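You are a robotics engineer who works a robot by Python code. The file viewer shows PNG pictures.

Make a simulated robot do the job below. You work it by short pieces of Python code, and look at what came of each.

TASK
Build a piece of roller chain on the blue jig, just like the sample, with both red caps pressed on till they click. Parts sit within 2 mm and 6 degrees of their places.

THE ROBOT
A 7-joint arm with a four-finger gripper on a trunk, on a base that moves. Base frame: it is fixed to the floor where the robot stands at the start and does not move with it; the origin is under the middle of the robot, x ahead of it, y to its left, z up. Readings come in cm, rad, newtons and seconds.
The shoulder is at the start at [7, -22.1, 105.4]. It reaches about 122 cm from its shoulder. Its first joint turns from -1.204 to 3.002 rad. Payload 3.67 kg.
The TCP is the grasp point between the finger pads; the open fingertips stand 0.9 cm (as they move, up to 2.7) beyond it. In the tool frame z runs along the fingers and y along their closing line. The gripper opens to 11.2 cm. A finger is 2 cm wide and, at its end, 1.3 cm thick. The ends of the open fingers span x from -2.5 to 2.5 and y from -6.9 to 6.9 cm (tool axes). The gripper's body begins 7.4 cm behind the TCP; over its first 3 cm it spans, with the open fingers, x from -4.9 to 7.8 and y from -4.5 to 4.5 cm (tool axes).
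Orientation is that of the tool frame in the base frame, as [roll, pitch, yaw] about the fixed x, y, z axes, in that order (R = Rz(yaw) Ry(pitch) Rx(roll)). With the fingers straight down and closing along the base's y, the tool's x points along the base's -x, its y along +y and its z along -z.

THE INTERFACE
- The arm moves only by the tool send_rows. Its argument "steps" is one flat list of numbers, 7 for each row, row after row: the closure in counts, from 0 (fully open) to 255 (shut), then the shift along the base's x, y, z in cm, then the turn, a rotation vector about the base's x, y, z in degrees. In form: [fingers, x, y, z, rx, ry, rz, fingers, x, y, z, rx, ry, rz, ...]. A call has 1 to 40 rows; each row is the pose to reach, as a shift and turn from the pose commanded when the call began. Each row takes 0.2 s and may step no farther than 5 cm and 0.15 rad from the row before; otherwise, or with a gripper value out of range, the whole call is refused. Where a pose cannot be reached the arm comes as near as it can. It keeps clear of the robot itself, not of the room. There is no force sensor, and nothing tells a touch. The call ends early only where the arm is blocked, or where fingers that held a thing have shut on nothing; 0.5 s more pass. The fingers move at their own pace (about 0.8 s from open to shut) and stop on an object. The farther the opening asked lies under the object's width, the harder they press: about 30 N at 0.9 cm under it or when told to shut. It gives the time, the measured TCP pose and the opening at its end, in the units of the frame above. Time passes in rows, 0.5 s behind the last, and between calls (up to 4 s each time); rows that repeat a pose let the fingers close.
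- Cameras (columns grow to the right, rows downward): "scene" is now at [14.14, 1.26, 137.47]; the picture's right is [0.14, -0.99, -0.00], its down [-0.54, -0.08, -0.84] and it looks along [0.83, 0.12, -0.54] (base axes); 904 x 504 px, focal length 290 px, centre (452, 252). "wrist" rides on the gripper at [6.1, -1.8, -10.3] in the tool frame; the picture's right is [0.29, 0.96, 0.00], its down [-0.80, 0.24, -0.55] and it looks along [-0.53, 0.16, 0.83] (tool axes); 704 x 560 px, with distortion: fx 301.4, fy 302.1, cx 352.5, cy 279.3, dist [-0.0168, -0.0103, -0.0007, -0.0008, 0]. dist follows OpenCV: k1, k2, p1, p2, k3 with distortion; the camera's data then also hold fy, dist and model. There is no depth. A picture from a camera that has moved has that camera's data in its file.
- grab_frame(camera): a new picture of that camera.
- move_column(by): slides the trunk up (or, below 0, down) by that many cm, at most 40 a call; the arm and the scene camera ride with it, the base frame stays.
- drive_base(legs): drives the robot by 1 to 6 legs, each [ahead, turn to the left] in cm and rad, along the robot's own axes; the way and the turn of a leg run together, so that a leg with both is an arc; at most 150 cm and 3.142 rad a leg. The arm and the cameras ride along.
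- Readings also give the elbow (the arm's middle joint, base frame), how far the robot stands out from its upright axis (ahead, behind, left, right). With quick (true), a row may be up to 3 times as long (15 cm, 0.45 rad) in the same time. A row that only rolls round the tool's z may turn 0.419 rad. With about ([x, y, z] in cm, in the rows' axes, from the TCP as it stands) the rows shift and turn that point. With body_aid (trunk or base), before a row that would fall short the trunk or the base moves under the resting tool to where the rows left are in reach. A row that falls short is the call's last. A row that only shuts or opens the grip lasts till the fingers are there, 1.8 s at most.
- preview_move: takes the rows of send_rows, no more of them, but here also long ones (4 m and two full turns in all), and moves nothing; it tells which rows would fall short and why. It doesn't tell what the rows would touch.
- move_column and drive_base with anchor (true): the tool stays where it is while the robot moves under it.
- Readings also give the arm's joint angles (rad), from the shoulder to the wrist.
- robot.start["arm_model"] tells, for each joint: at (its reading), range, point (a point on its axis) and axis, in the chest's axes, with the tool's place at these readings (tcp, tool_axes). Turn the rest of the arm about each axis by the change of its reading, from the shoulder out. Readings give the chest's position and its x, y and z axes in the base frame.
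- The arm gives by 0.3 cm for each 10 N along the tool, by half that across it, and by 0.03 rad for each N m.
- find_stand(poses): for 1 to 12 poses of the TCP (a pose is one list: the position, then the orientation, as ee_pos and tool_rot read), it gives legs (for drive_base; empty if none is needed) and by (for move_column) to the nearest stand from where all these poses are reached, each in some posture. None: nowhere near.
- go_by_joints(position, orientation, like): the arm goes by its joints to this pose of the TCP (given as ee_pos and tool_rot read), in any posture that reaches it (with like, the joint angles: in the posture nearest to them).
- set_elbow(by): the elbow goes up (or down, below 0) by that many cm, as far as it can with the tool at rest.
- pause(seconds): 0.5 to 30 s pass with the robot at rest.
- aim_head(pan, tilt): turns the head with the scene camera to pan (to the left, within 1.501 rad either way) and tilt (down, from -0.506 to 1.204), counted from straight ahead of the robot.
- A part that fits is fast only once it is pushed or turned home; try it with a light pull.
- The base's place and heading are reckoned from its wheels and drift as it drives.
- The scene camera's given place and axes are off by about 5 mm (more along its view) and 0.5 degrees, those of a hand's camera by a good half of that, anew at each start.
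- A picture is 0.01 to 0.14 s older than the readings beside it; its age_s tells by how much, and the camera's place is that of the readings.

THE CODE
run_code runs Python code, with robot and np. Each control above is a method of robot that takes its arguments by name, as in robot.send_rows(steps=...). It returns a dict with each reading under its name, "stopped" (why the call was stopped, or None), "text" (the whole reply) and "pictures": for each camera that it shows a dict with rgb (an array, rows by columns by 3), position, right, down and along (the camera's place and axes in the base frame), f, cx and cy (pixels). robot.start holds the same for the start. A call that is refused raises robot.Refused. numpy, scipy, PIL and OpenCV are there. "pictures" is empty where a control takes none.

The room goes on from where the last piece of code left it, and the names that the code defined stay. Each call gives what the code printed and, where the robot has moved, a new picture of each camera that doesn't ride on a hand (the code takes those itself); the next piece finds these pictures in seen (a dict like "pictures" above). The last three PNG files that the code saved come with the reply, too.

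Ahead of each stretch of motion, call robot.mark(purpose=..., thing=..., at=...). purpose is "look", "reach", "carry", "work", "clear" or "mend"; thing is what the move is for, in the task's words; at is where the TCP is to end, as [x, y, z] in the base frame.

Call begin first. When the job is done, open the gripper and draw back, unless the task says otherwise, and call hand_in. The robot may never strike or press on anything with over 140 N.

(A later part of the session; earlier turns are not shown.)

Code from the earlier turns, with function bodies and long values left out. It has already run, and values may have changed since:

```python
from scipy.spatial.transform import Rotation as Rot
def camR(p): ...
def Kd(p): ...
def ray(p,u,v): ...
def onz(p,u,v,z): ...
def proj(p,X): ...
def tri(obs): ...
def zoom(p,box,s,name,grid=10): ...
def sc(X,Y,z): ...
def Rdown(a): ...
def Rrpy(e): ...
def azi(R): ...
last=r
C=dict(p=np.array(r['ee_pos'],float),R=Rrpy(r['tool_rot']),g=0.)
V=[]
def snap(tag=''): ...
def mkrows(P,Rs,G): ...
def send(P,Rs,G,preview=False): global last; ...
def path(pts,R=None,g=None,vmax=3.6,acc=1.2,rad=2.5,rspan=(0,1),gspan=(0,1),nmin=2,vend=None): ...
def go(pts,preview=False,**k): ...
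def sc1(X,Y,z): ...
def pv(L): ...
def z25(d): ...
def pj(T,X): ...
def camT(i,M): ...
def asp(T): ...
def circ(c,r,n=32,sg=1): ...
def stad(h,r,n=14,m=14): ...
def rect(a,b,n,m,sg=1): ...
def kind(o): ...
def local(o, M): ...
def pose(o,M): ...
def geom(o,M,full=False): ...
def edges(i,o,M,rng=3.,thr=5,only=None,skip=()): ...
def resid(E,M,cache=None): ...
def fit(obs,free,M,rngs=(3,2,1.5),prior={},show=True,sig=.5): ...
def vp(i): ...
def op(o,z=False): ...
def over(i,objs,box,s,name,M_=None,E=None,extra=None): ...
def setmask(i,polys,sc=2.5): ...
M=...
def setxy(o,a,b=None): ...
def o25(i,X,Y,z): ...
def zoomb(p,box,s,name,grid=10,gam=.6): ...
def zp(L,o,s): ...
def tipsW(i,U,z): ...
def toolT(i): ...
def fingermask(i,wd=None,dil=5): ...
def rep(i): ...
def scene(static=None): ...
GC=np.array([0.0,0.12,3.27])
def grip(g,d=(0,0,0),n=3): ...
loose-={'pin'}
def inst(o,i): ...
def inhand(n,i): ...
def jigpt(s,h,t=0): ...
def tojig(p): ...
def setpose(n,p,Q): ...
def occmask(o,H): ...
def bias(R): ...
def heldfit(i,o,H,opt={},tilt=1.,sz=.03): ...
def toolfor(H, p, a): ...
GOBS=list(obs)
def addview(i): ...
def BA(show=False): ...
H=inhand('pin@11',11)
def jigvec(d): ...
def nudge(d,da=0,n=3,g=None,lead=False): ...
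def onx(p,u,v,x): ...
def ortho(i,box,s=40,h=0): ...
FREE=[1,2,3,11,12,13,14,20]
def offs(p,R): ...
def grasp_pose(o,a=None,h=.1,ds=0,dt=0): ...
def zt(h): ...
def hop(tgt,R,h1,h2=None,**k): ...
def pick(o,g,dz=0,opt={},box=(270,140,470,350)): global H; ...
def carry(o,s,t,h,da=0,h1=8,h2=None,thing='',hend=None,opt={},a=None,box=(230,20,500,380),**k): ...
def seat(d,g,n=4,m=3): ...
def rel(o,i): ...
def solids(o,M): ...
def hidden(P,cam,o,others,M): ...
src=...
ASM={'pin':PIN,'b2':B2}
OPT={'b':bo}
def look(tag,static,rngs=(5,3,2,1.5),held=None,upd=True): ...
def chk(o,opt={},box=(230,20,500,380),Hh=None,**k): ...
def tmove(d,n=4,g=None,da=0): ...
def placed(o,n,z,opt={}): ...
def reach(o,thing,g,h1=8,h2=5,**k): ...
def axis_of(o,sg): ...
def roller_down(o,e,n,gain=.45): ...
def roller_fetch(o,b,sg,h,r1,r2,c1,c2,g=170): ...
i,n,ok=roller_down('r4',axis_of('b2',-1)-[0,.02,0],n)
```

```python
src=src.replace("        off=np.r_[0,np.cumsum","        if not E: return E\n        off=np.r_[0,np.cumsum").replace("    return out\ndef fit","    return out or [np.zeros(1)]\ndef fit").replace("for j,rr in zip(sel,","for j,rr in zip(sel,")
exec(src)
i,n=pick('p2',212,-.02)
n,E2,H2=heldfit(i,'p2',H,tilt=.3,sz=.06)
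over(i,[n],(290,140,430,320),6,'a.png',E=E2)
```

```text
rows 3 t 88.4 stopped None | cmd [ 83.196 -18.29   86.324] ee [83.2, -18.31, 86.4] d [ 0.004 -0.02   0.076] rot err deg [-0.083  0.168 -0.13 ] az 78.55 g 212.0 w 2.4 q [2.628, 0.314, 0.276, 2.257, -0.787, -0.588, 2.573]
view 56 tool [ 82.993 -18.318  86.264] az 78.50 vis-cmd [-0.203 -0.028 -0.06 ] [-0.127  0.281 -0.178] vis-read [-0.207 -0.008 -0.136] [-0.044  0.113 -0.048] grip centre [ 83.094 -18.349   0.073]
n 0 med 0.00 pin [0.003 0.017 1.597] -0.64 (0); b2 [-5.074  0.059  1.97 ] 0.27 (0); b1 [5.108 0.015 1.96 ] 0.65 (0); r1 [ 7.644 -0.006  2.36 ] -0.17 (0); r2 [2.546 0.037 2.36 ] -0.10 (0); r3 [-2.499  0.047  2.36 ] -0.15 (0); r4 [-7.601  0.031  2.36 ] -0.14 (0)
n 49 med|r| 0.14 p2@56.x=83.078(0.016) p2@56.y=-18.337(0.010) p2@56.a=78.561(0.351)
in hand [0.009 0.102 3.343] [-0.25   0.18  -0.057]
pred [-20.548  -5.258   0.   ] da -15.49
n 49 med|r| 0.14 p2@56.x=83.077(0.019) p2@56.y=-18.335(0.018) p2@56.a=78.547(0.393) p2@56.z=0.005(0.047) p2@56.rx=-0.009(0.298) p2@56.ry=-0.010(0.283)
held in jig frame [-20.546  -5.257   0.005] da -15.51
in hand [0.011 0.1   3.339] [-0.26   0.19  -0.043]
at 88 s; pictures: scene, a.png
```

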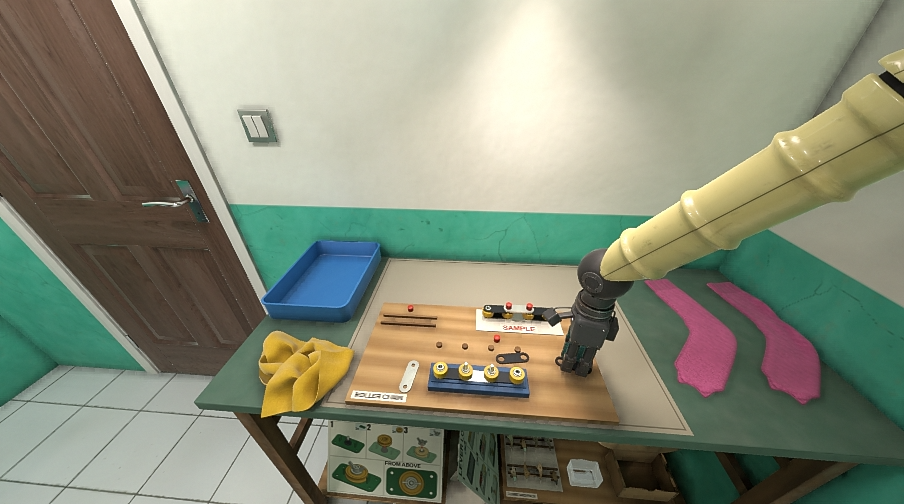

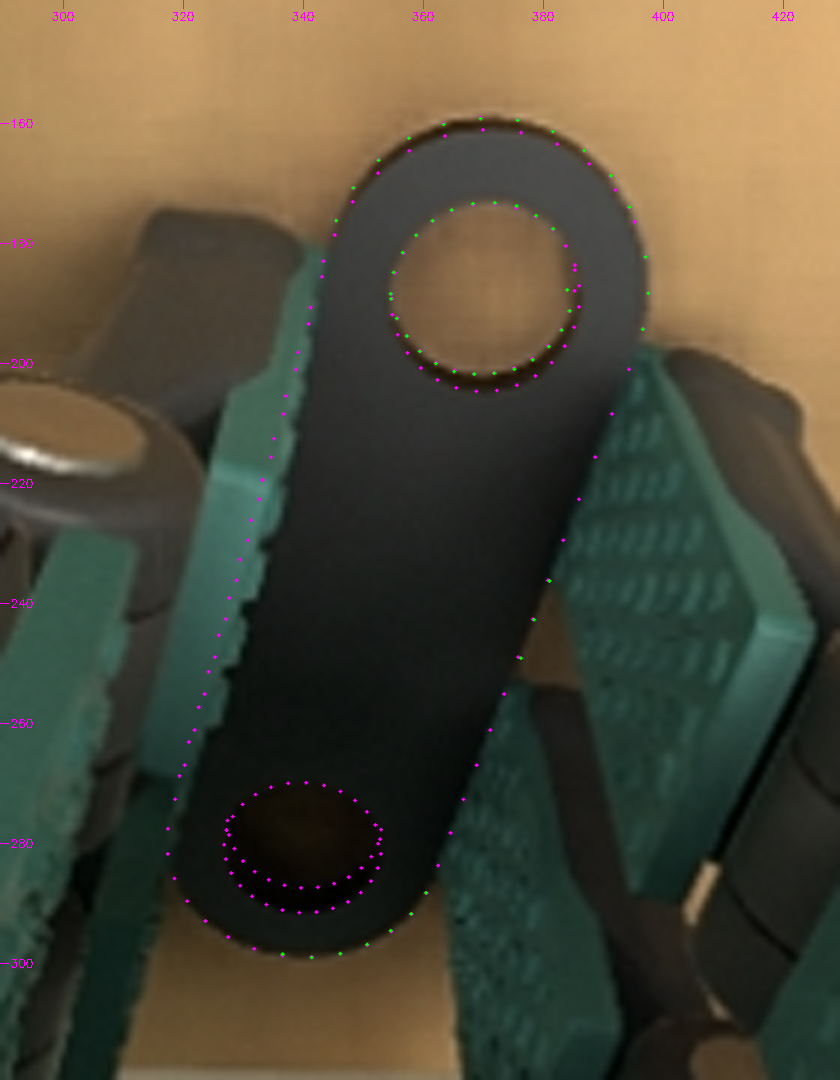

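```python
e=tojig(pose(ASM['b2'],M)[0]); da=M[ASM['b2']+'.a']-M['jig.a']
i,n,H2=carry('p2',e[0],e[1]-.01,4.52,da,h1=7,h2=10.5,thing="black top plate",hend=3.9,acc=.7)
```

```text
every row is in reach
rows 13 t 91.5 stopped None | cmd [76.683 -3.318 90.82 ] ee [76.61, -3.28, 90.89] d [-0.073  0.038  0.07 ] rot err deg [-0.157 -0.218 -0.242] az 94.02 g 212.0 w 2.4 q [2.676, 0.175, 0.583, 2.311, -0.7, -0.63, 2.58]
view 57 tool [76.543 -3.386 90.854] az 94.05 vis-cmd [-0.139 -0.068  0.034] [-0.123 -0.156 -0.217] vis-read [-0.067 -0.106 -0.036] [0.034 0.062 0.026] grip centre [76.672 -3.384  4.664]
n 235 med 0.15 pin [-0.005  0.016  1.597] -0.68 (38); b2 [-5.074  0.059  1.97 ] 0.27 (0); b1 [5.111 0.009 1.96 ] 0.72 (23); r1 [ 7.644 -0.006  2.36 ] -0.17 (0); r2 [2.558 0.036 2.36 ] -0.10 (24); r3 [-2.493  0.056  2.36 ] -0.15 (12); r4 [-7.601  0.031  2.36 ] -0.14 (0)
pred [-5.171  0.094  4.591] da 0.05
n 42 med|r| 0.15 p2@57.x=76.650(0.014) p2@57.y=-3.382(0.015) p2@57.a=94.082(0.307) p2@57.z=4.589(0.028) p2@57.rx=-0.309(0.964) p2@57.ry=-0.115(0.537)
held in jig frame [-5.176  0.097  4.589] da 0.03
in hand [0.004 0.098 3.345] [-0.163  0.249 -0.033]
at 91 s; pictures: scene, a.png
```

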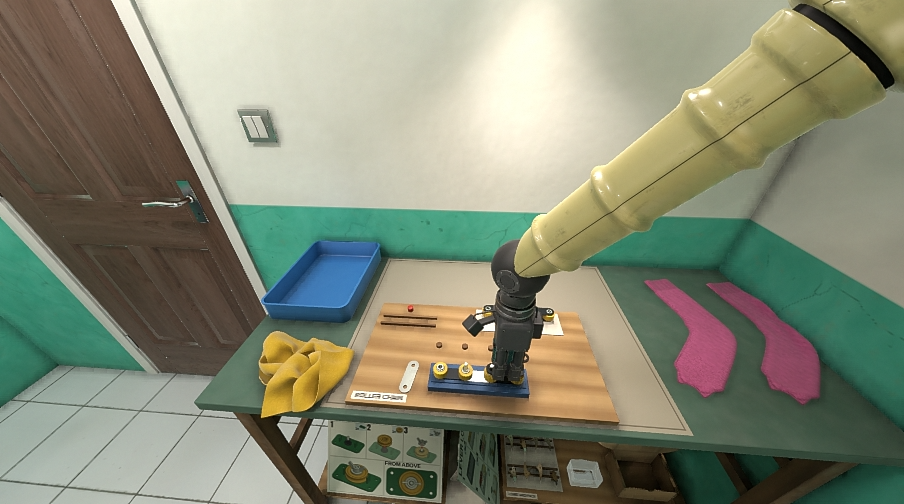

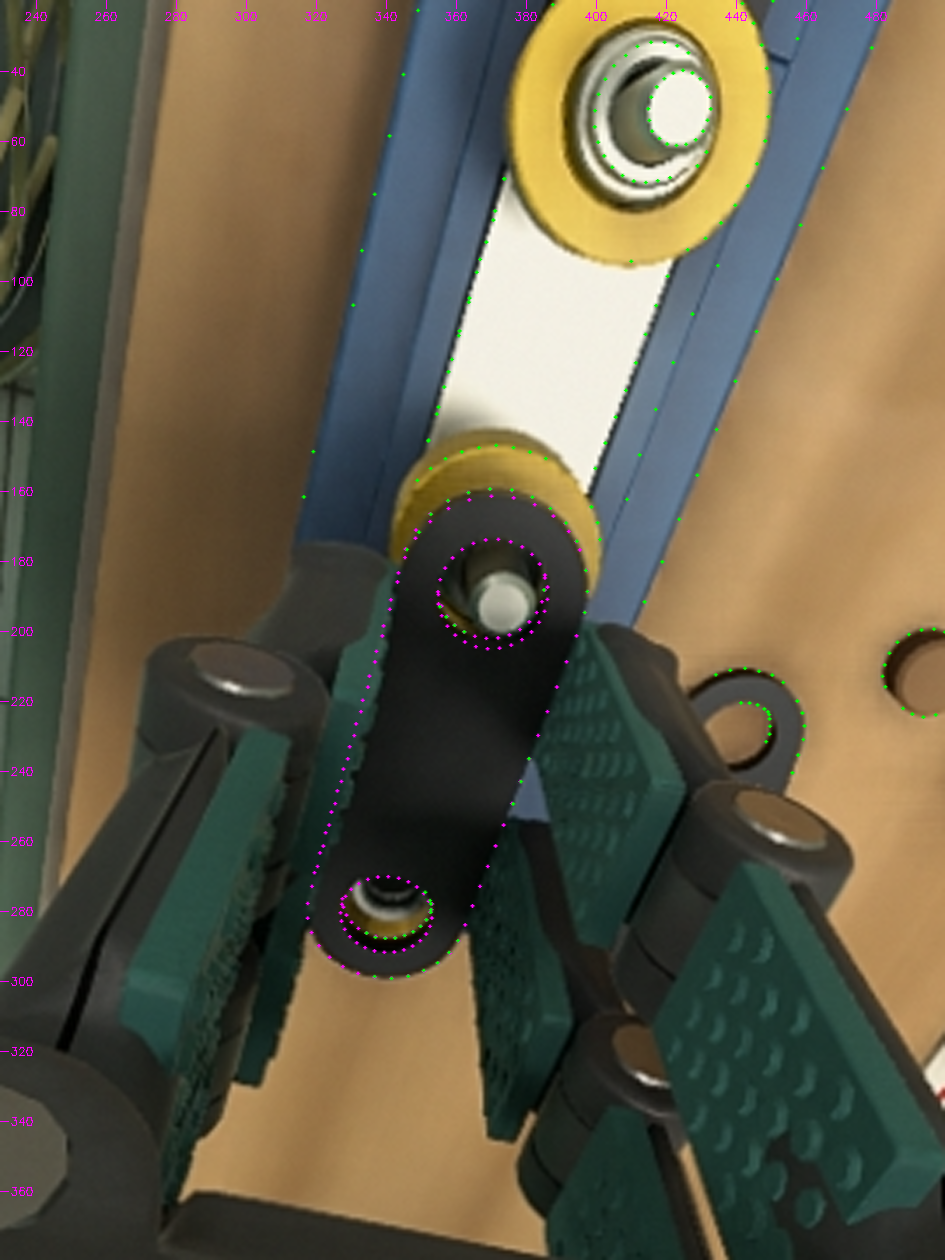

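```python
nudge([.045,-.02,-.54],.1,n=4,lead=True)
i,n,H2=chk('p2',box=(270,120,450,330))
```

```text
rows 4 t 92.5 stopped None | cmd [76.699 -3.272 90.28 ] ee [76.69, -3.2, 90.45] d [-0.009  0.072  0.17 ] rot err deg [ 0.012 -0.148  0.173] az 94.54 g 212.0 w 2.4 q [2.667, 0.164, 0.579, 2.311, -0.705, -0.616, 2.576]
view 58 tool [76.605 -3.22  90.282] az 94.56 vis-cmd [-0.094  0.051  0.002] [-0.057 -0.106  0.192] vis-read [-0.085 -0.02  -0.168] [-0.069  0.042  0.019] grip centre [76.731 -3.214  4.093]
n 226 med 0.15 pin [-0.009  0.016  1.597] -0.72 (38); b2 [-5.074  0.059  1.97 ] 0.27 (0); b1 [5.115 0.014 1.96 ] 0.70 (22); r1 [ 7.644 -0.006  2.36 ] -0.17 (0); r2 [2.563 0.035 2.36 ] -0.10 (25); r3 [-2.481  0.057  2.36 ] -0.15 (8); r4 [-7.601  0.031  2.36 ] -0.14 (0)
pred [-5.005  0.023  4.019] da 0.56
n 40 med|r| 0.24 p2@58.x=76.715(0.015) p2@58.y=-3.257(0.018) p2@58.a=93.714(0.347) p2@58.z=4.022(0.028) p2@58.rx=-0.424(0.952) p2@58.ry=-0.243(0.630)
held in jig frame [-5.056  0.024  4.022] da -0.34
in hand [-0.041  0.101  3.341] [-0.324  0.304  0.844]
at 93 s; pictures: scene, a.png
```

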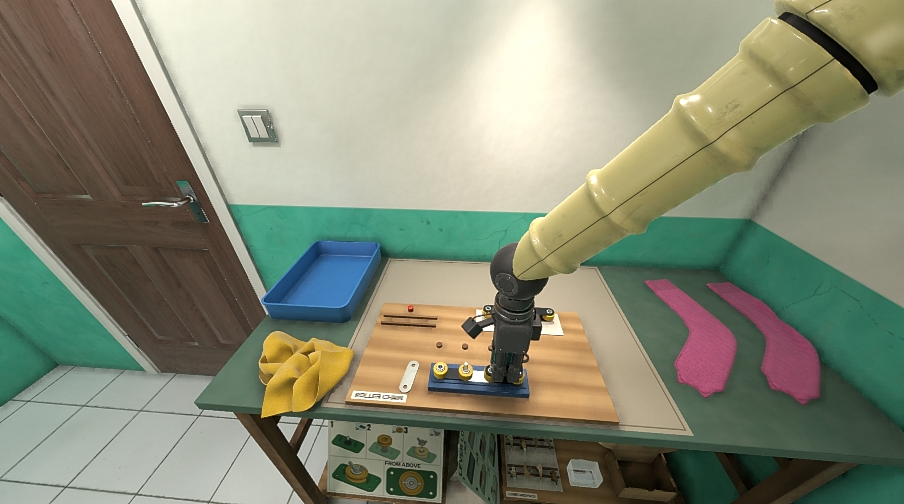

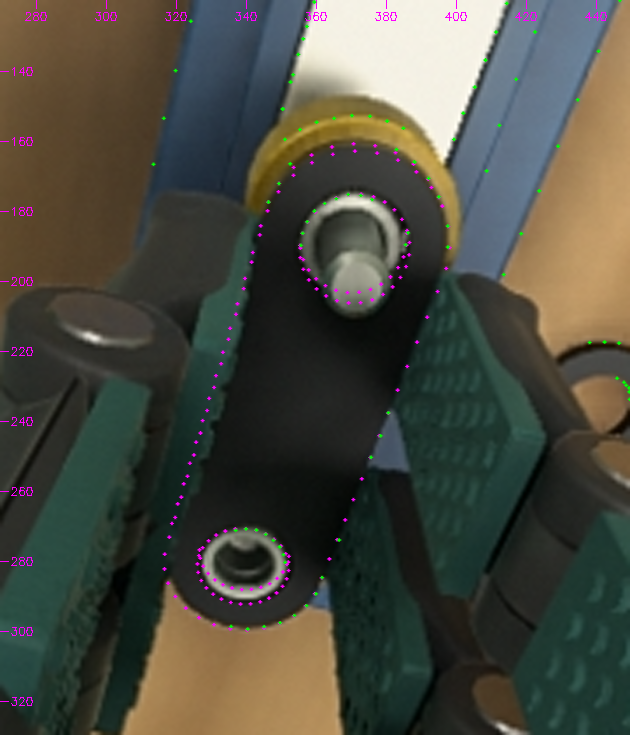

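```python
FREE.append(i)
OPT['p']=dict(only=('o','ob'))
robot.mark(purpose="clear",thing="black top plate",at=list(C['p']-[0,0,.1]))
seat([-.02,0,-.1],180,n=1,m=3)
i,n,H2=chk('p2',OPT['p'],box=(270,120,450,330),tilt=1,sz=.2)
zoomb(V[i],(290,140,430,320),6,'b.png',gam=.7)
```

```text
rows 4 t 93.6 stopped None | cmd [76.701 -3.292 90.18 ] ee [76.71, -3.2, 90.33] d [0.009 0.092 0.15 ] rot err deg [ 0.126 -0.139  0.173] az 94.54 g 180.0 w 3.25 q [2.665, 0.166, 0.578, 2.311, -0.707, -0.614, 2.574]
view 59 tool [76.632 -3.297 90.208] az 94.54 vis-cmd [-0.069 -0.005  0.028] [ 0.025 -0.123  0.176] vis-read [-0.078 -0.097 -0.122] [-0.101  0.016  0.003] grip centre [76.758 -3.286  4.018]
n 220 med 0.15 pin [-0.005  0.017  1.597] -0.76 (38); b2 [-5.074  0.059  1.97 ] 0.27 (0); b1 [5.118 0.01  1.96 ] 0.73 (23); r1 [ 7.644 -0.006  2.36 ] -0.17 (0); r2 [2.563 0.035 2.36 ] -0.10 (24); r3 [-2.476  0.06   2.36 ] -0.15 (12); r4 [-7.601  0.031  2.36 ] -0.14 (0)
pred [-5.079  0.001  3.945] da 0.55
n 42 med|r| 0.15 p2@59.x=76.732(0.020) p2@59.y=-3.262(0.026) p2@59.a=94.381(0.328) p2@59.z=3.933(0.076) p2@59.rx=-0.408(0.986) p2@59.ry=-0.020(0.782)
held in jig frame [-5.062  0.007  3.933] da 0.33
in hand [0.026 0.095 3.355] [-0.284  0.004  0.161]
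at 94 s; pictures: scene, a.png, b.png
```

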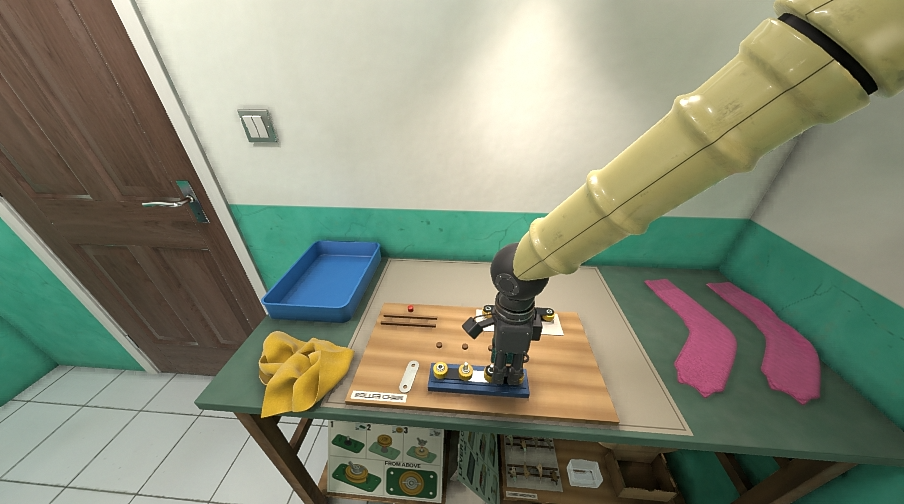

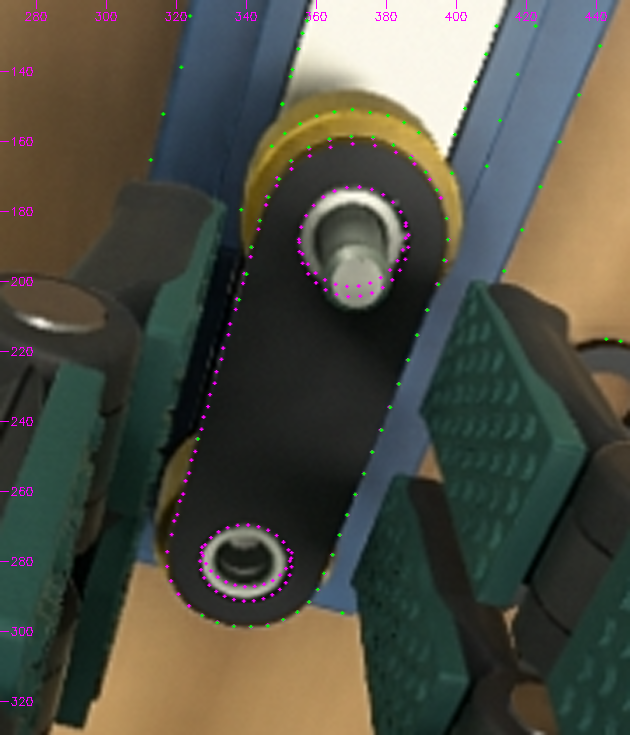

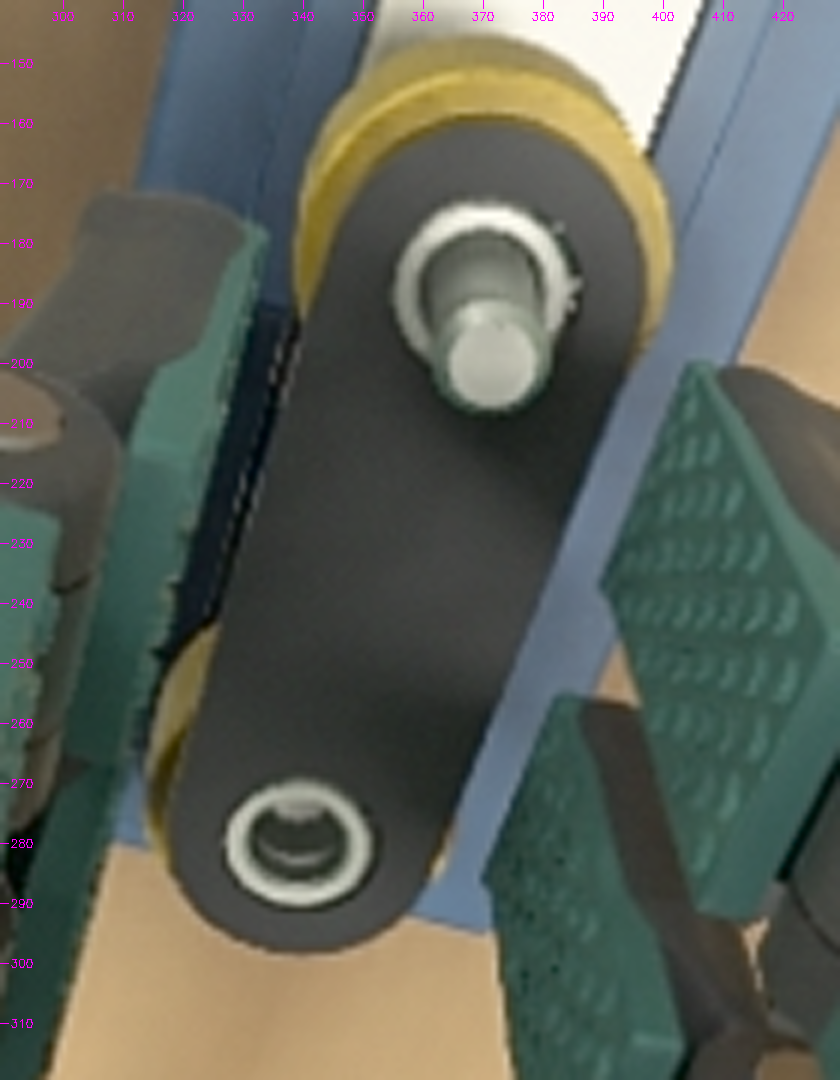

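```python
FREE.append(i)
placed('p2',n,3.9,OPT['p'])
def Rtilt(a,th): 
    R=Rdown(a); R2=R@Rot.from_euler('y',th,degrees=True).as_matrix(); assert th==0 or R2[2,0]*th>0; return R2
def fingerpts(wd):
    P=[]
    for s in(-1,1):
        for xa,xb in((.5,2.5),(-2.5,-.5)):
            g=np.stack(np.meshgrid(np.linspace(xa,xb,41),s*(wd/2+np.linspace(0,1.35,20)),-np.linspace(0,2.2,45)),-1).reshape(-1,3); P.append(g)
    return np.vstack(P)+GC
def clear(t,R,wd,objs):
    X=fingerpts(wd)@R.T+t; out={'board':X[:,2].min()-M['zb']}
    for o in objs:
        p_,Q=pose(o,M); L=(X-p_)@Q
        if o=='jig': d=np.hypot(np.maximum(np.abs(L[:,1])-2.8,0),np.maximum(L[:,2]-1.6,0)).min()
        else: d=min(np.hypot(np.maximum(np.hypot(L[:,0]-np.clip(L[:,0],a,b),L[:,1])-r,0),np.maximum(L[:,2]-z1,0)).min() for a,b,r,z0,z1 in solids(o,M))
        out[o]=d
    return {k:round(float(v),2) for k,v in out.items()}
def p1pose(a,th,al,h=.06):
    R=Rtilt(a,th); p_,Q=pose('p1',M); c=p_+Q@[al,0,0]
    t=c-R@(GC+[-1.5,0,0]); t[2]+=h+np.sin(np.radians(th)); return t,R
for a in(95,97,99):
    for al in(.5,.65):
        for wd in(3.25,2.4): print(a,al,wd,clear(*p1pose(a,10,al),wd,['p1','k3','k4','jig','c2']))
```

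```text
n 40 med|r| 0.21 p2@59.x=76.741(0.011) p2@59.y=-3.271(0.016) p2@59.a=94.455(0.312)
p2 [-5.071 -0.001  3.9  ] 0.4018619551295757
95 0.5 3.25 {'board': 0.06, 'p1': 0.23, 'k3': 0.23, 'k4': 0.13, 'jig': 0.23, 'c2': 1.26}
95 0.5 2.4 {'board': 0.06, 'p1': 0.0, 'k3': 0.23, 'k4': 0.13, 'jig': 0.66, 'c2': 1.69}
95 0.65 3.25 {'board': 0.06, 'p1': 0.25, 'k3': 0.2, 'k4': 0.28, 'jig': 0.21, 'c2': 1.28}
95 0.65 2.4 {'board': 0.06, 'p1': 0.0, 'k3': 0.2, 'k4': 0.28, 'jig': 0.63, 'c2': 1.71}
97 0.5 3.25 {'board': 0.06, 'p1': 0.28, 'k3': 0.21, 'k4': 0.21, 'jig': 0.1, 'c2': 1.35}
97 0.5 2.4 {'board': 0.06, 'p1': 0.0, 'k3': 0.21, 'k4': 0.21, 'jig': 0.52, 'c2': 1.77}
97 0.65 3.25 {'board': 0.06, 'p1': 0.29, 'k3': 0.19, 'k4': 0.36, 'jig': 0.07, 'c2': 1.37}
97 0.65 2.4 {'board': 0.06, 'p1': 0.0, 'k3': 0.19, 'k4': 0.36, 'jig': 0.5, 'c2': 1.79}
99 0.5 3.25 {'board': 0.06, 'p1': 0.33, 'k3': 0.2, 'k4': 0.29, 'jig': 0.0, 'c2': 1.43}
99 0.5 2.4 {'board': 0.06, 'p1': 0.0, 'k3': 0.2, 'k4': 0.29, 'jig': 0.39, 'c2': 1.86}
99 0.65 3.25 {'board': 0.06, 'p1': 0.34, 'k3': 0.17, 'k4': 0.44, 'jig': 0.0, 'c2': 1.44}
99 0.65 2.4 {'board': 0.06, 'p1': 0.0, 'k3': 0.18, 'k4': 0.44, 'jig': 0.37, 'c2': 1.87}
at 94 s; pictures: none, as the robot has not moved
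```

```python
DT=np.array([0,.12,.57])
def offs2(p,R): return offs(p,R)-(R-Rdown(azi(R)))@DT
tp,R_=p1pose(95,10,.62)
tgt=tp-offs2(tp,R_)
robot.mark(purpose="reach",thing="second black top plate",at=list(tgt))
hop(tgt+[0,0,1.0],R_,8.5,8,g=180,acc=.9)
i,E=look('above p1',loose,upd=False)
t,R=toolT(i); print(t-tp,clear(t-[0,0,1.0],R,3.25,['p1','k3','k4','jig','c2']))
over(i,[],(0,0,704,400),2.5,'a.png',E=E)
```

```text
every row is in reach
rows 9 t 95.8 stopped None | cmd [82.798 -3.802 87.675] ee [82.83, -3.69, 87.77] d [0.032 0.112 0.095] rot err deg [ 0.03  -0.031 -0.067] az 94.94 g 180.0 w 3.25 q [2.527, 0.293, 0.543, 2.213, -0.712, -0.557, 2.429]
view 60 tool [82.695 -3.846 87.54 ] az 95.04 vis-cmd [-0.103 -0.043 -0.135] [0.042 0.036 0.041] vis-read [-0.135 -0.156 -0.23 ] [0.012 0.067 0.108] grip centre [82.763 -3.267  1.4  ]
n 303 med 0.15 pin [-0.008  0.009  1.597] -0.69 (32); b2 [-5.048  0.062  1.97 ] 0.45 (47); b1 [5.118 0.01  1.96 ] 0.73 (0); r1 [ 7.644 -0.006  2.36 ] -0.17 (0); r2 [2.539 0.035 2.36 ] -0.10 (7); r3 [-2.466  0.035  2.36 ] -0.15 (15); r4 [-7.601  0.031  2.36 ] -0.14 (0); p2 [-5.059  0.025  3.9  ] 0.42 (41)
[-0.018  0.034  0.906] {'board': -0.04, 'p1': 0.2, 'k3': 0.11, 'k4': 0.27, 'jig': 0.19, 'c2': 1.3}
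at 96 s; pictures: scene, a.png
```

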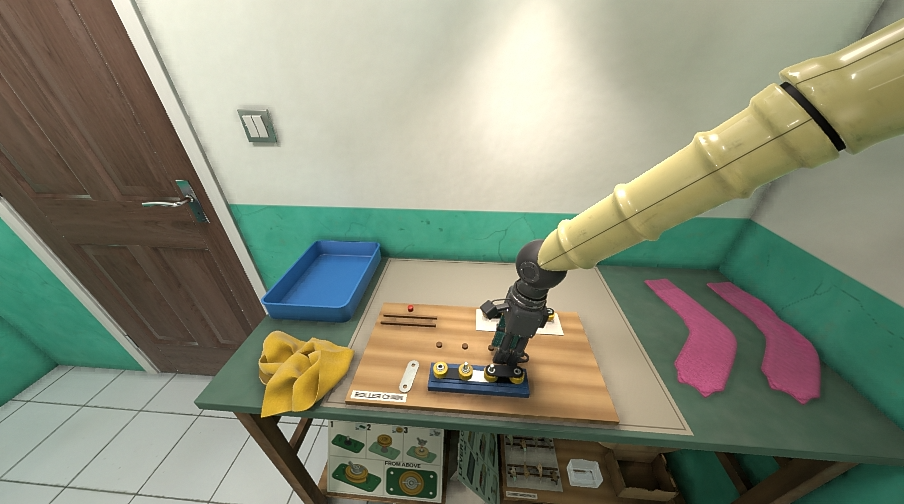

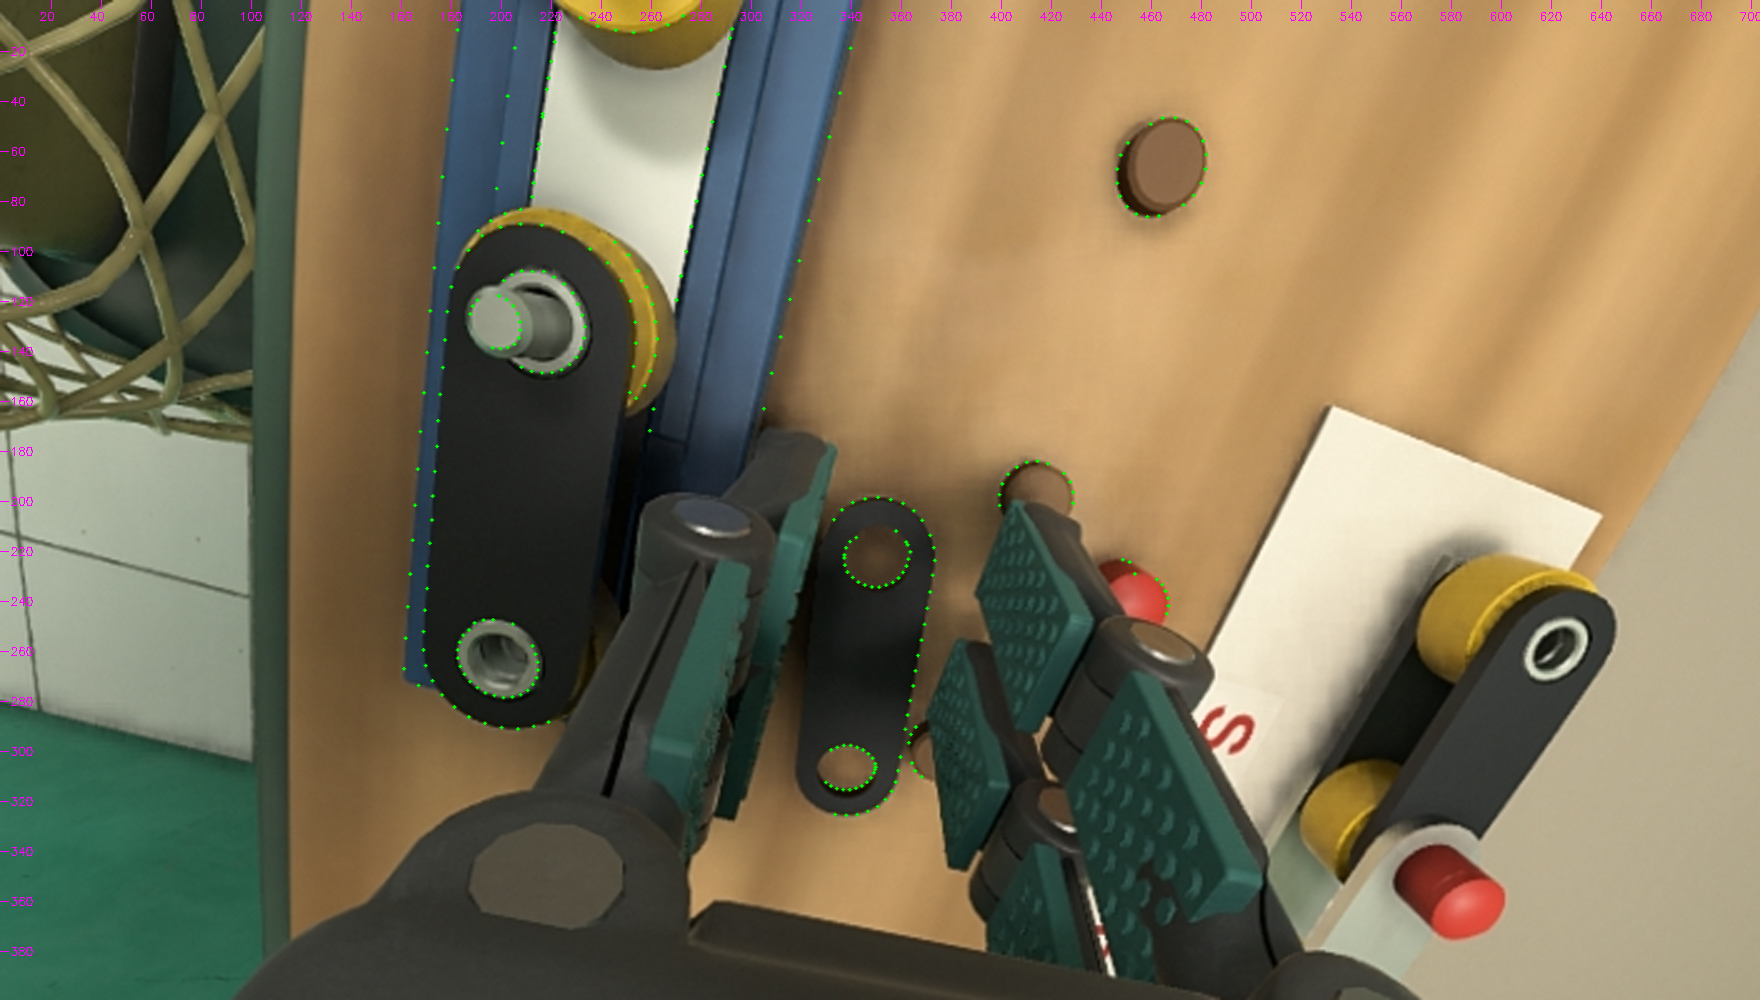

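```python
nudge([-.015,-.015,-.95],0,n=4,lead=True)
i,E=look('at p1',loose,upd=False)
t,R=toolT(i); print(t-tp,clear(t,R,3.25,['p1','k3','k4','jig','c2']))
over(i,[],(150,80,550,380),3.5,'a.png',E=E)
```

```text
rows 4 t 97.1 stopped None | cmd [82.814 -3.816 86.725] ee [82.88, -3.7, 86.77] d [0.066 0.116 0.045] rot err deg [ 0.03  -0.031 -0.067] az 94.94 g 180.0 w 3.25 q [2.512, 0.288, 0.539, 2.213, -0.731, -0.543, 2.443]
view 61 tool [82.771 -3.857 86.68 ] az 95.05 vis-cmd [-0.043 -0.041 -0.045] [ 0.018 -0.02   0.044] vis-read [-0.109 -0.157 -0.09 ] [-0.011  0.011  0.111] grip centre [82.842 -3.28   0.54 ]
n 280 med 0.14 pin [-0.01   0.014  1.597] -0.66 (30); b2 [-5.052  0.066  1.97 ] 0.50 (42); b1 [5.118 0.01  1.96 ] 0.73 (0); r1 [ 7.644 -0.006  2.36 ] -0.17 (0); r2 [2.563 0.035 2.36 ] -0.10 (0); r3 [-2.467  0.038  2.36 ] -0.15 (14); r4 [-7.604  0.027  2.36 ] -0.14 (1); p2 [-5.06   0.029  3.9  ] 0.45 (42)
[0.057 0.022 0.046] {'board': 0.1, 'p1': 0.21, 'k3': 0.25, 'k4': 0.28, 'jig': 0.27, 'c2': 1.22}
at 97 s; pictures: scene, a.png
```

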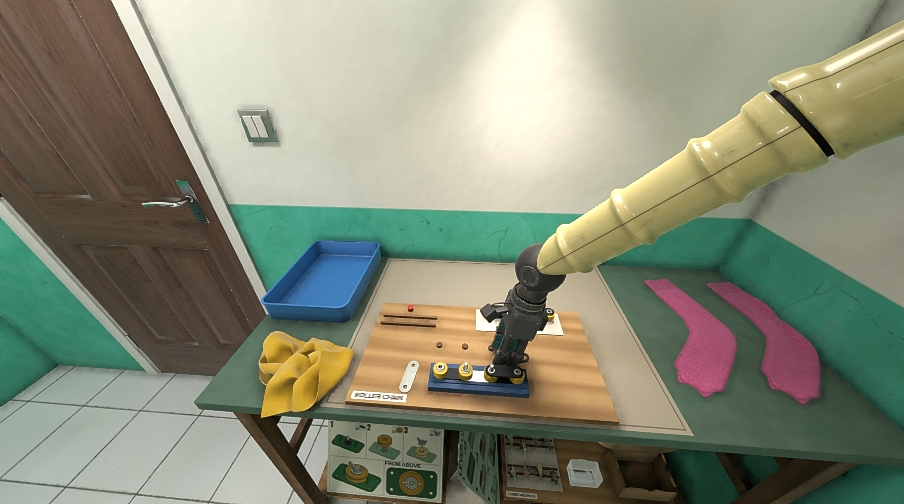

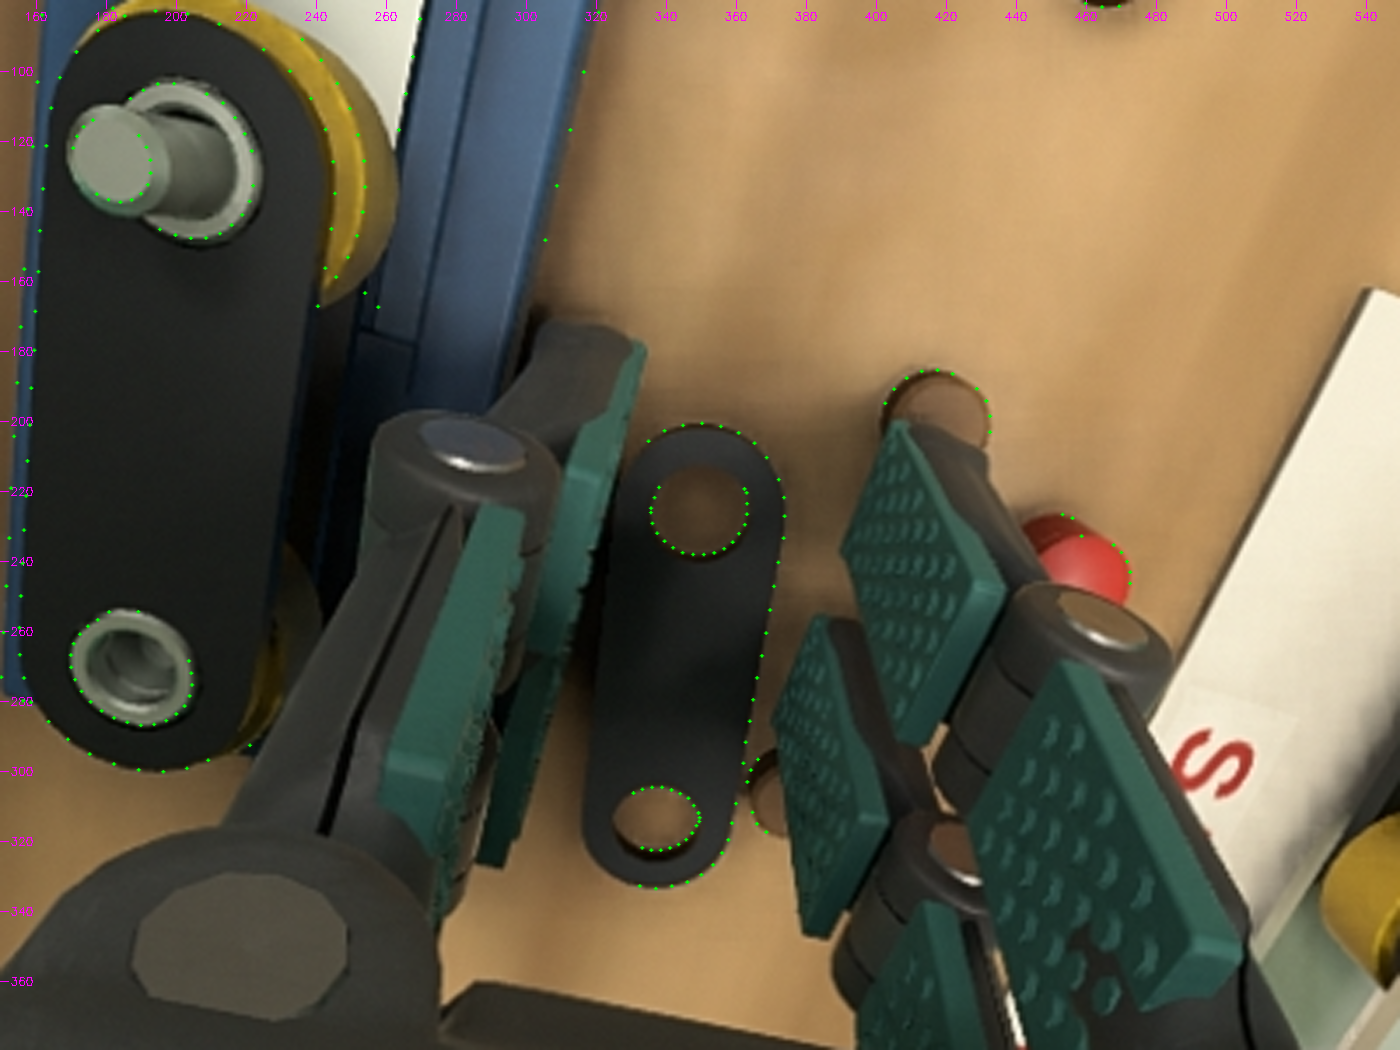

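```python
grip(210,(-.02,0,-.07),n=5); loose.discard('p1')
t,R=toolT(i); p_,Q=pose('p1',M); Q=Rot.from_euler('z',95,degrees=True).as_matrix()
d=R.T@(p_-t); d[1]=.1
H=(d,R.T@Q)
i,E=look('grip p1',loose,held=('p1',H),upd=False); fingermask(i,dil=1)
n=inst('p1',i); V[i]['held']=(n,); t,R=toolT(i); d=R.T@(p_-t); d[1]=.1; M[n+'.x'],M[n+'.y']=(t+R@d)[:2]; M[n+'.a']=azi(R)
E2=fit([(i,n)],op(n),M,rngs=(5,3,2,1.5)); H=inhand(n,i)
n,E2,H2=heldfit(i,'p1',H,tilt=3,sz=.1)
over(i,[n],(290,170,430,350),6,'a.png',E=E2)
```

```text
rows 5 t 98.5 stopped None | cmd [82.794 -3.816 86.655] ee [82.71, -3.79, 86.78] d [-0.084  0.026  0.125] rot err deg [-0.085 -0.041 -0.067] az 94.94 g 210.0 w 2.45 q [2.513, 0.288, 0.538, 2.215, -0.731, -0.543, 2.442]
view 62 tool [82.7   -3.937 86.698] az 95.08 vis-cmd [-0.093 -0.121  0.043] [-0.059 -0.058  0.069] vis-read [-0.01  -0.147 -0.082] [ 0.025 -0.017  0.136] grip centre [82.773 -3.364  0.557]
n 221 med 0.20 pin [-0.008  0.013  1.597] -0.69 (27); b2 [-5.047  0.065  1.97 ] 0.55 (48); b1 [5.118 0.01  1.96 ] 0.73 (0); r1 [ 7.644 -0.006  2.36 ] -0.17 (0); r2 [2.563 0.035 2.36 ] -0.10 (0); r3 [-2.462  0.042  2.36 ] -0.15 (16); r4 [-7.598  0.007  2.36 ] -0.14 (7); p2 [-5.059  0.034  3.9  ] 0.41 (43)
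n 62 med|r| 0.12 p1@62.x=82.901(0.010) p1@62.y=-5.419(0.012) p1@62.a=100.820(0.250)
in hand [-2.124  0.065  3.464] [ 0.551 -9.925 -5.732]
pred [-7.65  -5.994  0.   ] da 6.77
n 62 med|r| 0.11 p1@62.x=82.899(0.019) p1@62.y=-5.415(0.026) p1@62.a=100.812(0.295) p1@62.z=0.010(0.078) p1@62.rx=-0.488(2.130) p1@62.ry=-0.004(1.015)
held in jig frame [-7.646 -5.992  0.01 ] da 6.76
in hand [-2.118  0.063  3.454] [ 0.064 -9.896 -5.766]
at 99 s; pictures: scene, a.png
```

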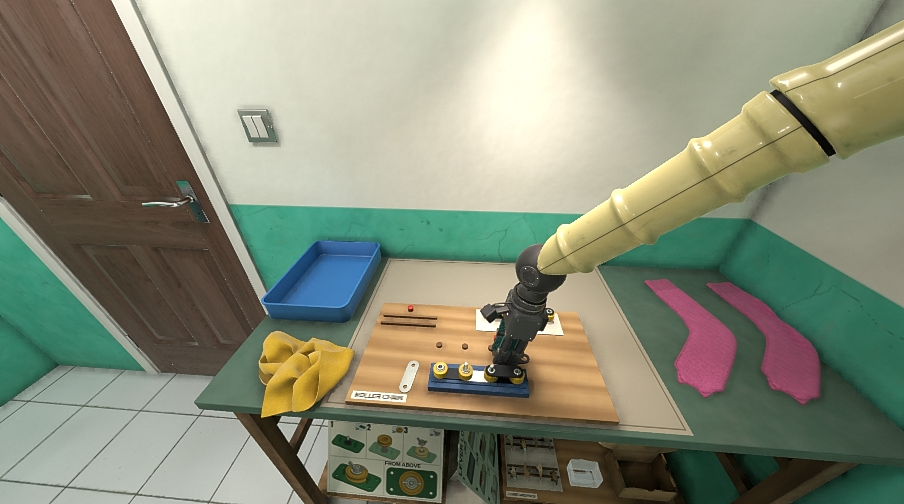

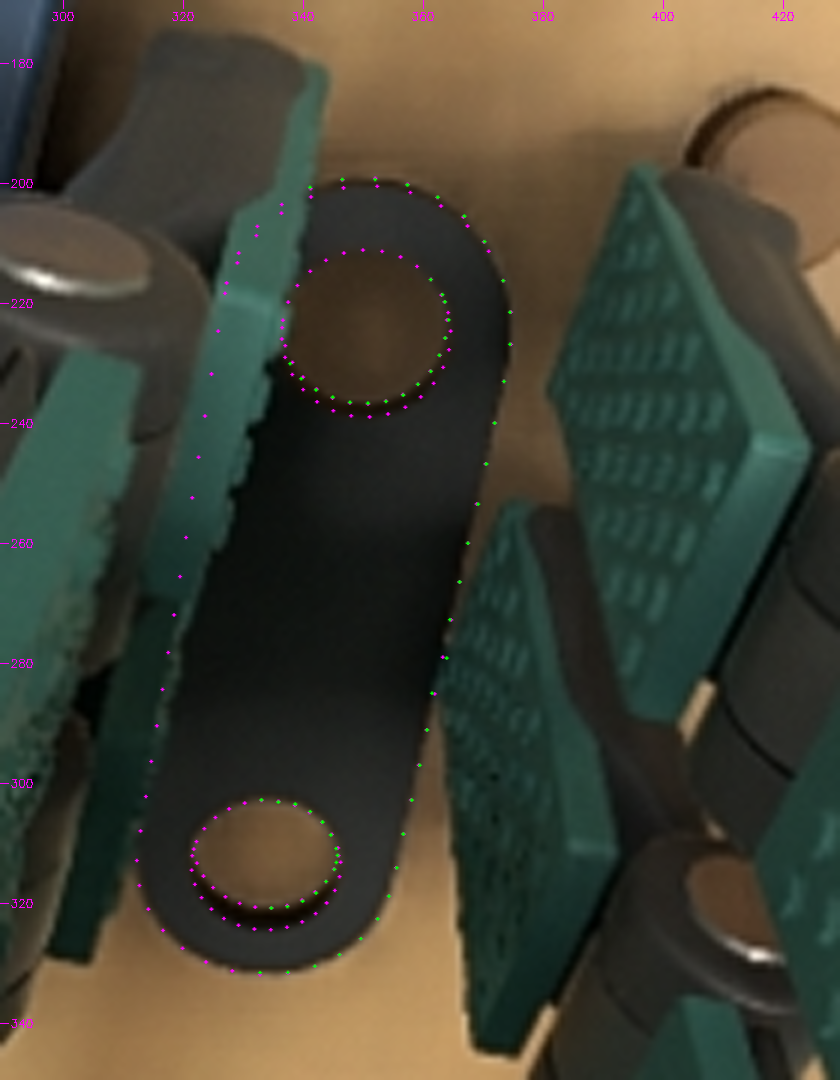

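```python
for k in 'xya': M['p1.'+k]=M[n+'.'+k]
loose.add('p1'); GOBS[:]=[ob for ob in GOBS if ob[1]!='p1']
tp,R_=p1pose(100.5,9.5,.5,h=.04); tp[0]+=.04
print(clear(tp,R_,2.8,['p1','k3','k4','jig','c2']))
off=np.mean([toolT(j)[0]-V[j]['cp'] for j in(60,61,62)],0); print(off)
tgt=tp-off
robot.mark(purpose="mend",thing="second black top plate",at=list(tgt))
rv=Rot.from_matrix(R_@C['R'].T).as_rotvec()
fr=[0,0,.3,.75,1]
send([C['p']+(tgt-C['p'])*f for f in fr],[Rot.from_rotvec(rv*f).as_matrix()@C['R'] for f in fr],[191]*5)
i,E=look('at p1',loose-{'p1'},upd=False,held=('p1',H)); V[i]['held']=('p1',)
E2=fit([(i,'p1')],op('p1'),M)
t,R=toolT(i); print(t-tp,clear(t,R,last['gripper_width'],['p1','k3','k4','jig','c2']))
over(i,[],(150,80,550,380),3.5,'a.png',E=E+E2)
```

```text
{'board': 0.04, 'p1': 0.16, 'k3': 0.14, 'k4': 0.34, 'jig': 0.0, 'c2': 1.82}
[-0.08  -0.068 -0.046]
rows 5 t 100.3 stopped None | cmd [82.635 -3.953 86.644] ee [82.56, -3.92, 86.68] d [-0.075  0.033  0.036] rot err deg [-0.039 -0.041  0.106] az 100.61 g 191.0 w 2.84 q [2.501, 0.302, 0.555, 2.21, -0.75, -0.576, 2.365]
view 63 tool [82.559 -4.049 86.64 ] az 100.58 vis-cmd [-0.076 -0.095 -0.004] [-0.025 -0.06   0.07 ] vis-read [-0.001 -0.129 -0.04 ] [ 0.014 -0.018 -0.036] grip centre [82.581 -3.498  0.495]
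n 214 med 0.16 pin [-0.012  0.015  1.597] -0.70 (33); b2 [-5.058  0.066  1.97 ] 0.46 (45); b1 [5.118 0.01  1.96 ] 0.73 (0); r1 [ 7.644 -0.006  2.36 ] -0.17 (0); r2 [2.563 0.035 2.36 ] -0.10 (0); r3 [-2.469  0.039  2.36 ] -0.15 (14); r4 [-7.603  0.01   2.36 ] -0.14 (5); p2 [-5.061  0.033  3.9  ] 0.40 (41)
n 66 med|r| 0.12 p1.x=82.903(0.009) p1.y=-5.409(0.011) p1.a=100.835(0.229)
[ 0.003 -0.027  0.042] {'board': 0.08, 'p1': 0.18, 'k3': 0.18, 'k4': 0.32, 'jig': 0.0, 'c2': 1.8}
at 100 s; pictures: scene, a.png
```

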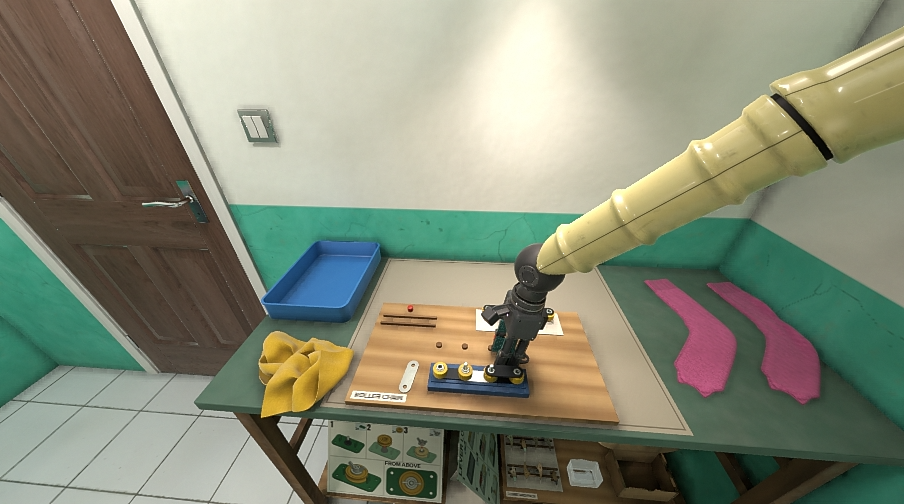

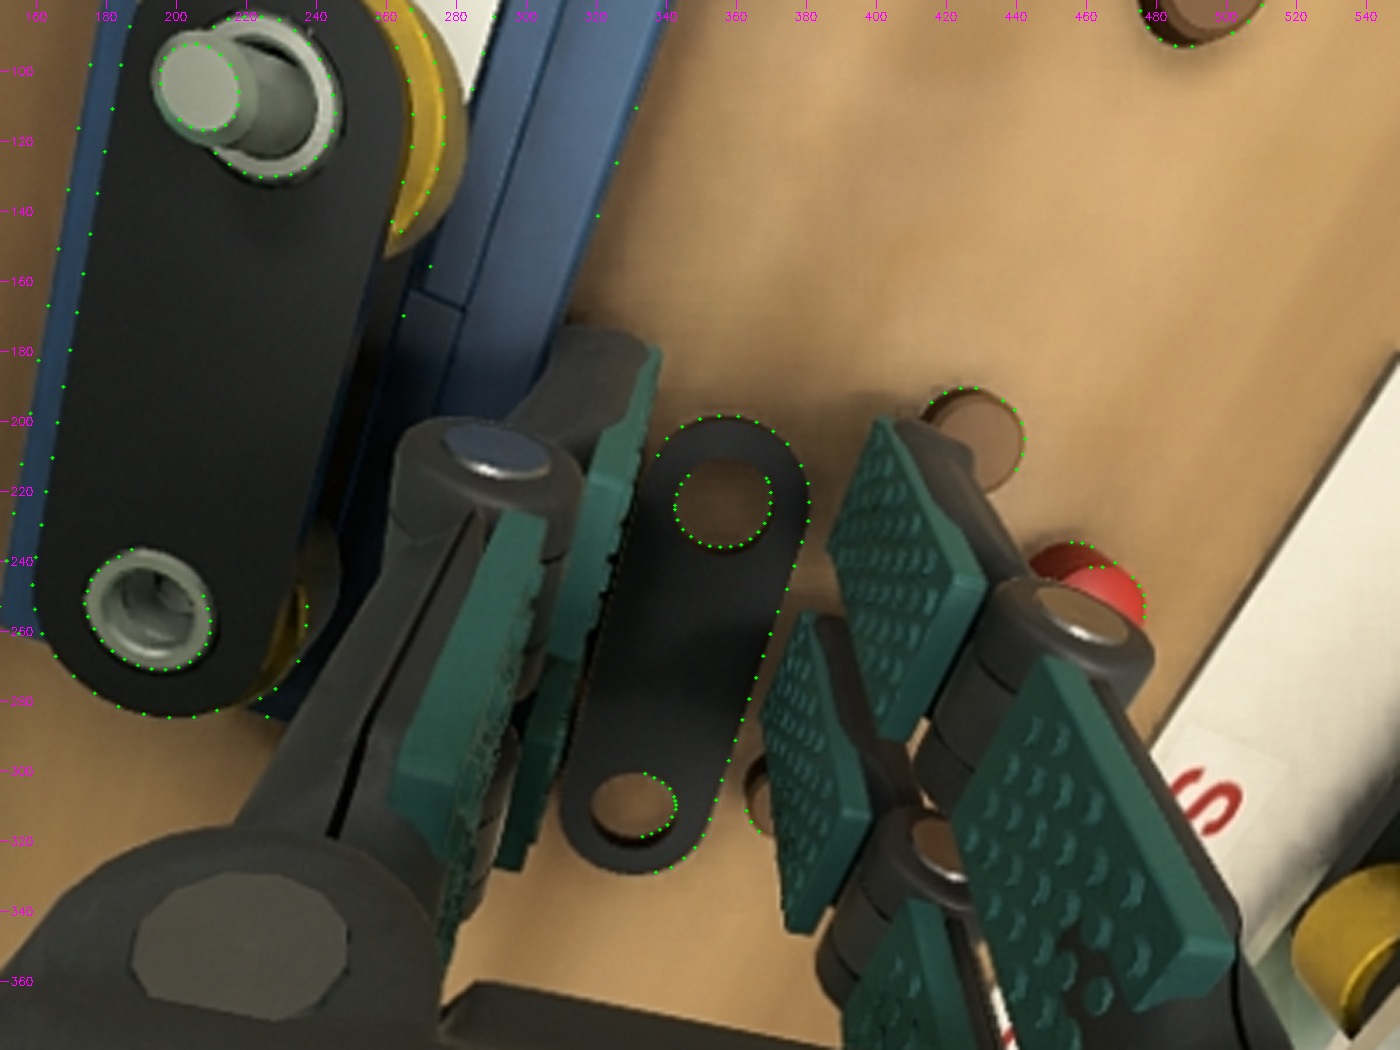

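```python
i,n=pick('p1',211,-.06,box=(290,170,430,350))
n,E2,H2=heldfit(i,'p1',H,tilt=3,sz=.1)
t,R=toolT(i); print(clear(t,R,last['gripper_width'],['k3','k4','jig','c2']))
```

```text
rows 3 t 101.2 stopped None | cmd [82.635 -3.953 86.584] ee [82.58, -3.82, 86.72] d [-0.055  0.133  0.136] rot err deg [-0.175  0.059  0.126] az 100.61 g 211.0 w 2.37 q [2.499, 0.302, 0.553, 2.21, -0.75, -0.576, 2.363]
view 64 tool [82.578 -4.036 86.572] az 100.66 vis-cmd [-0.057 -0.082 -0.012] [-0.137  0.033  0.172] vis-read [-0.002 -0.216 -0.148] [ 0.037 -0.026  0.046] grip centre [82.594 -3.491  0.426]
n 216 med 0.19 pin [-0.009  0.012  1.597] -0.68 (31); b2 [-5.053  0.063  1.97 ] 0.51 (46); b1 [5.118 0.01  1.96 ] 0.73 (0); r1 [ 7.644 -0.006  2.36 ] -0.17 (0); r2 [2.563 0.035 2.36 ] -0.10 (0); r3 [-2.464  0.035  2.36 ] -0.15 (14); r4 [-7.601  0.005  2.36 ] -0.14 (6); p2 [-5.059  0.031  3.9  ] 0.37 (42)
n 60 med|r| 0.12 p1@64.x=82.933(0.010) p1@64.y=-5.424(0.012) p1@64.a=100.882(0.235)
in hand [-2.006  0.096  3.37 ] [-0.04  -9.371 -0.215]
pred [-7.657 -6.026  0.   ] da 6.83
n 60 med|r| 0.12 p1@64.x=82.933(0.020) p1@64.y=-5.422(0.023) p1@64.a=100.942(0.300) p1@64.z=0.006(0.074) p1@64.rx=-0.096(2.007) p1@64.ry=-0.324(1.092)
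held in jig frame [-7.655 -6.026  0.006] da 6.89
in hand [-2.002  0.096  3.365] [-0.13  -9.047 -0.282]
{'board': 0.02, 'k3': 0.12, 'k4': 0.31, 'jig': 0.22, 'c2': 2.02}
at 101 s; pictures: scene, a.png
```

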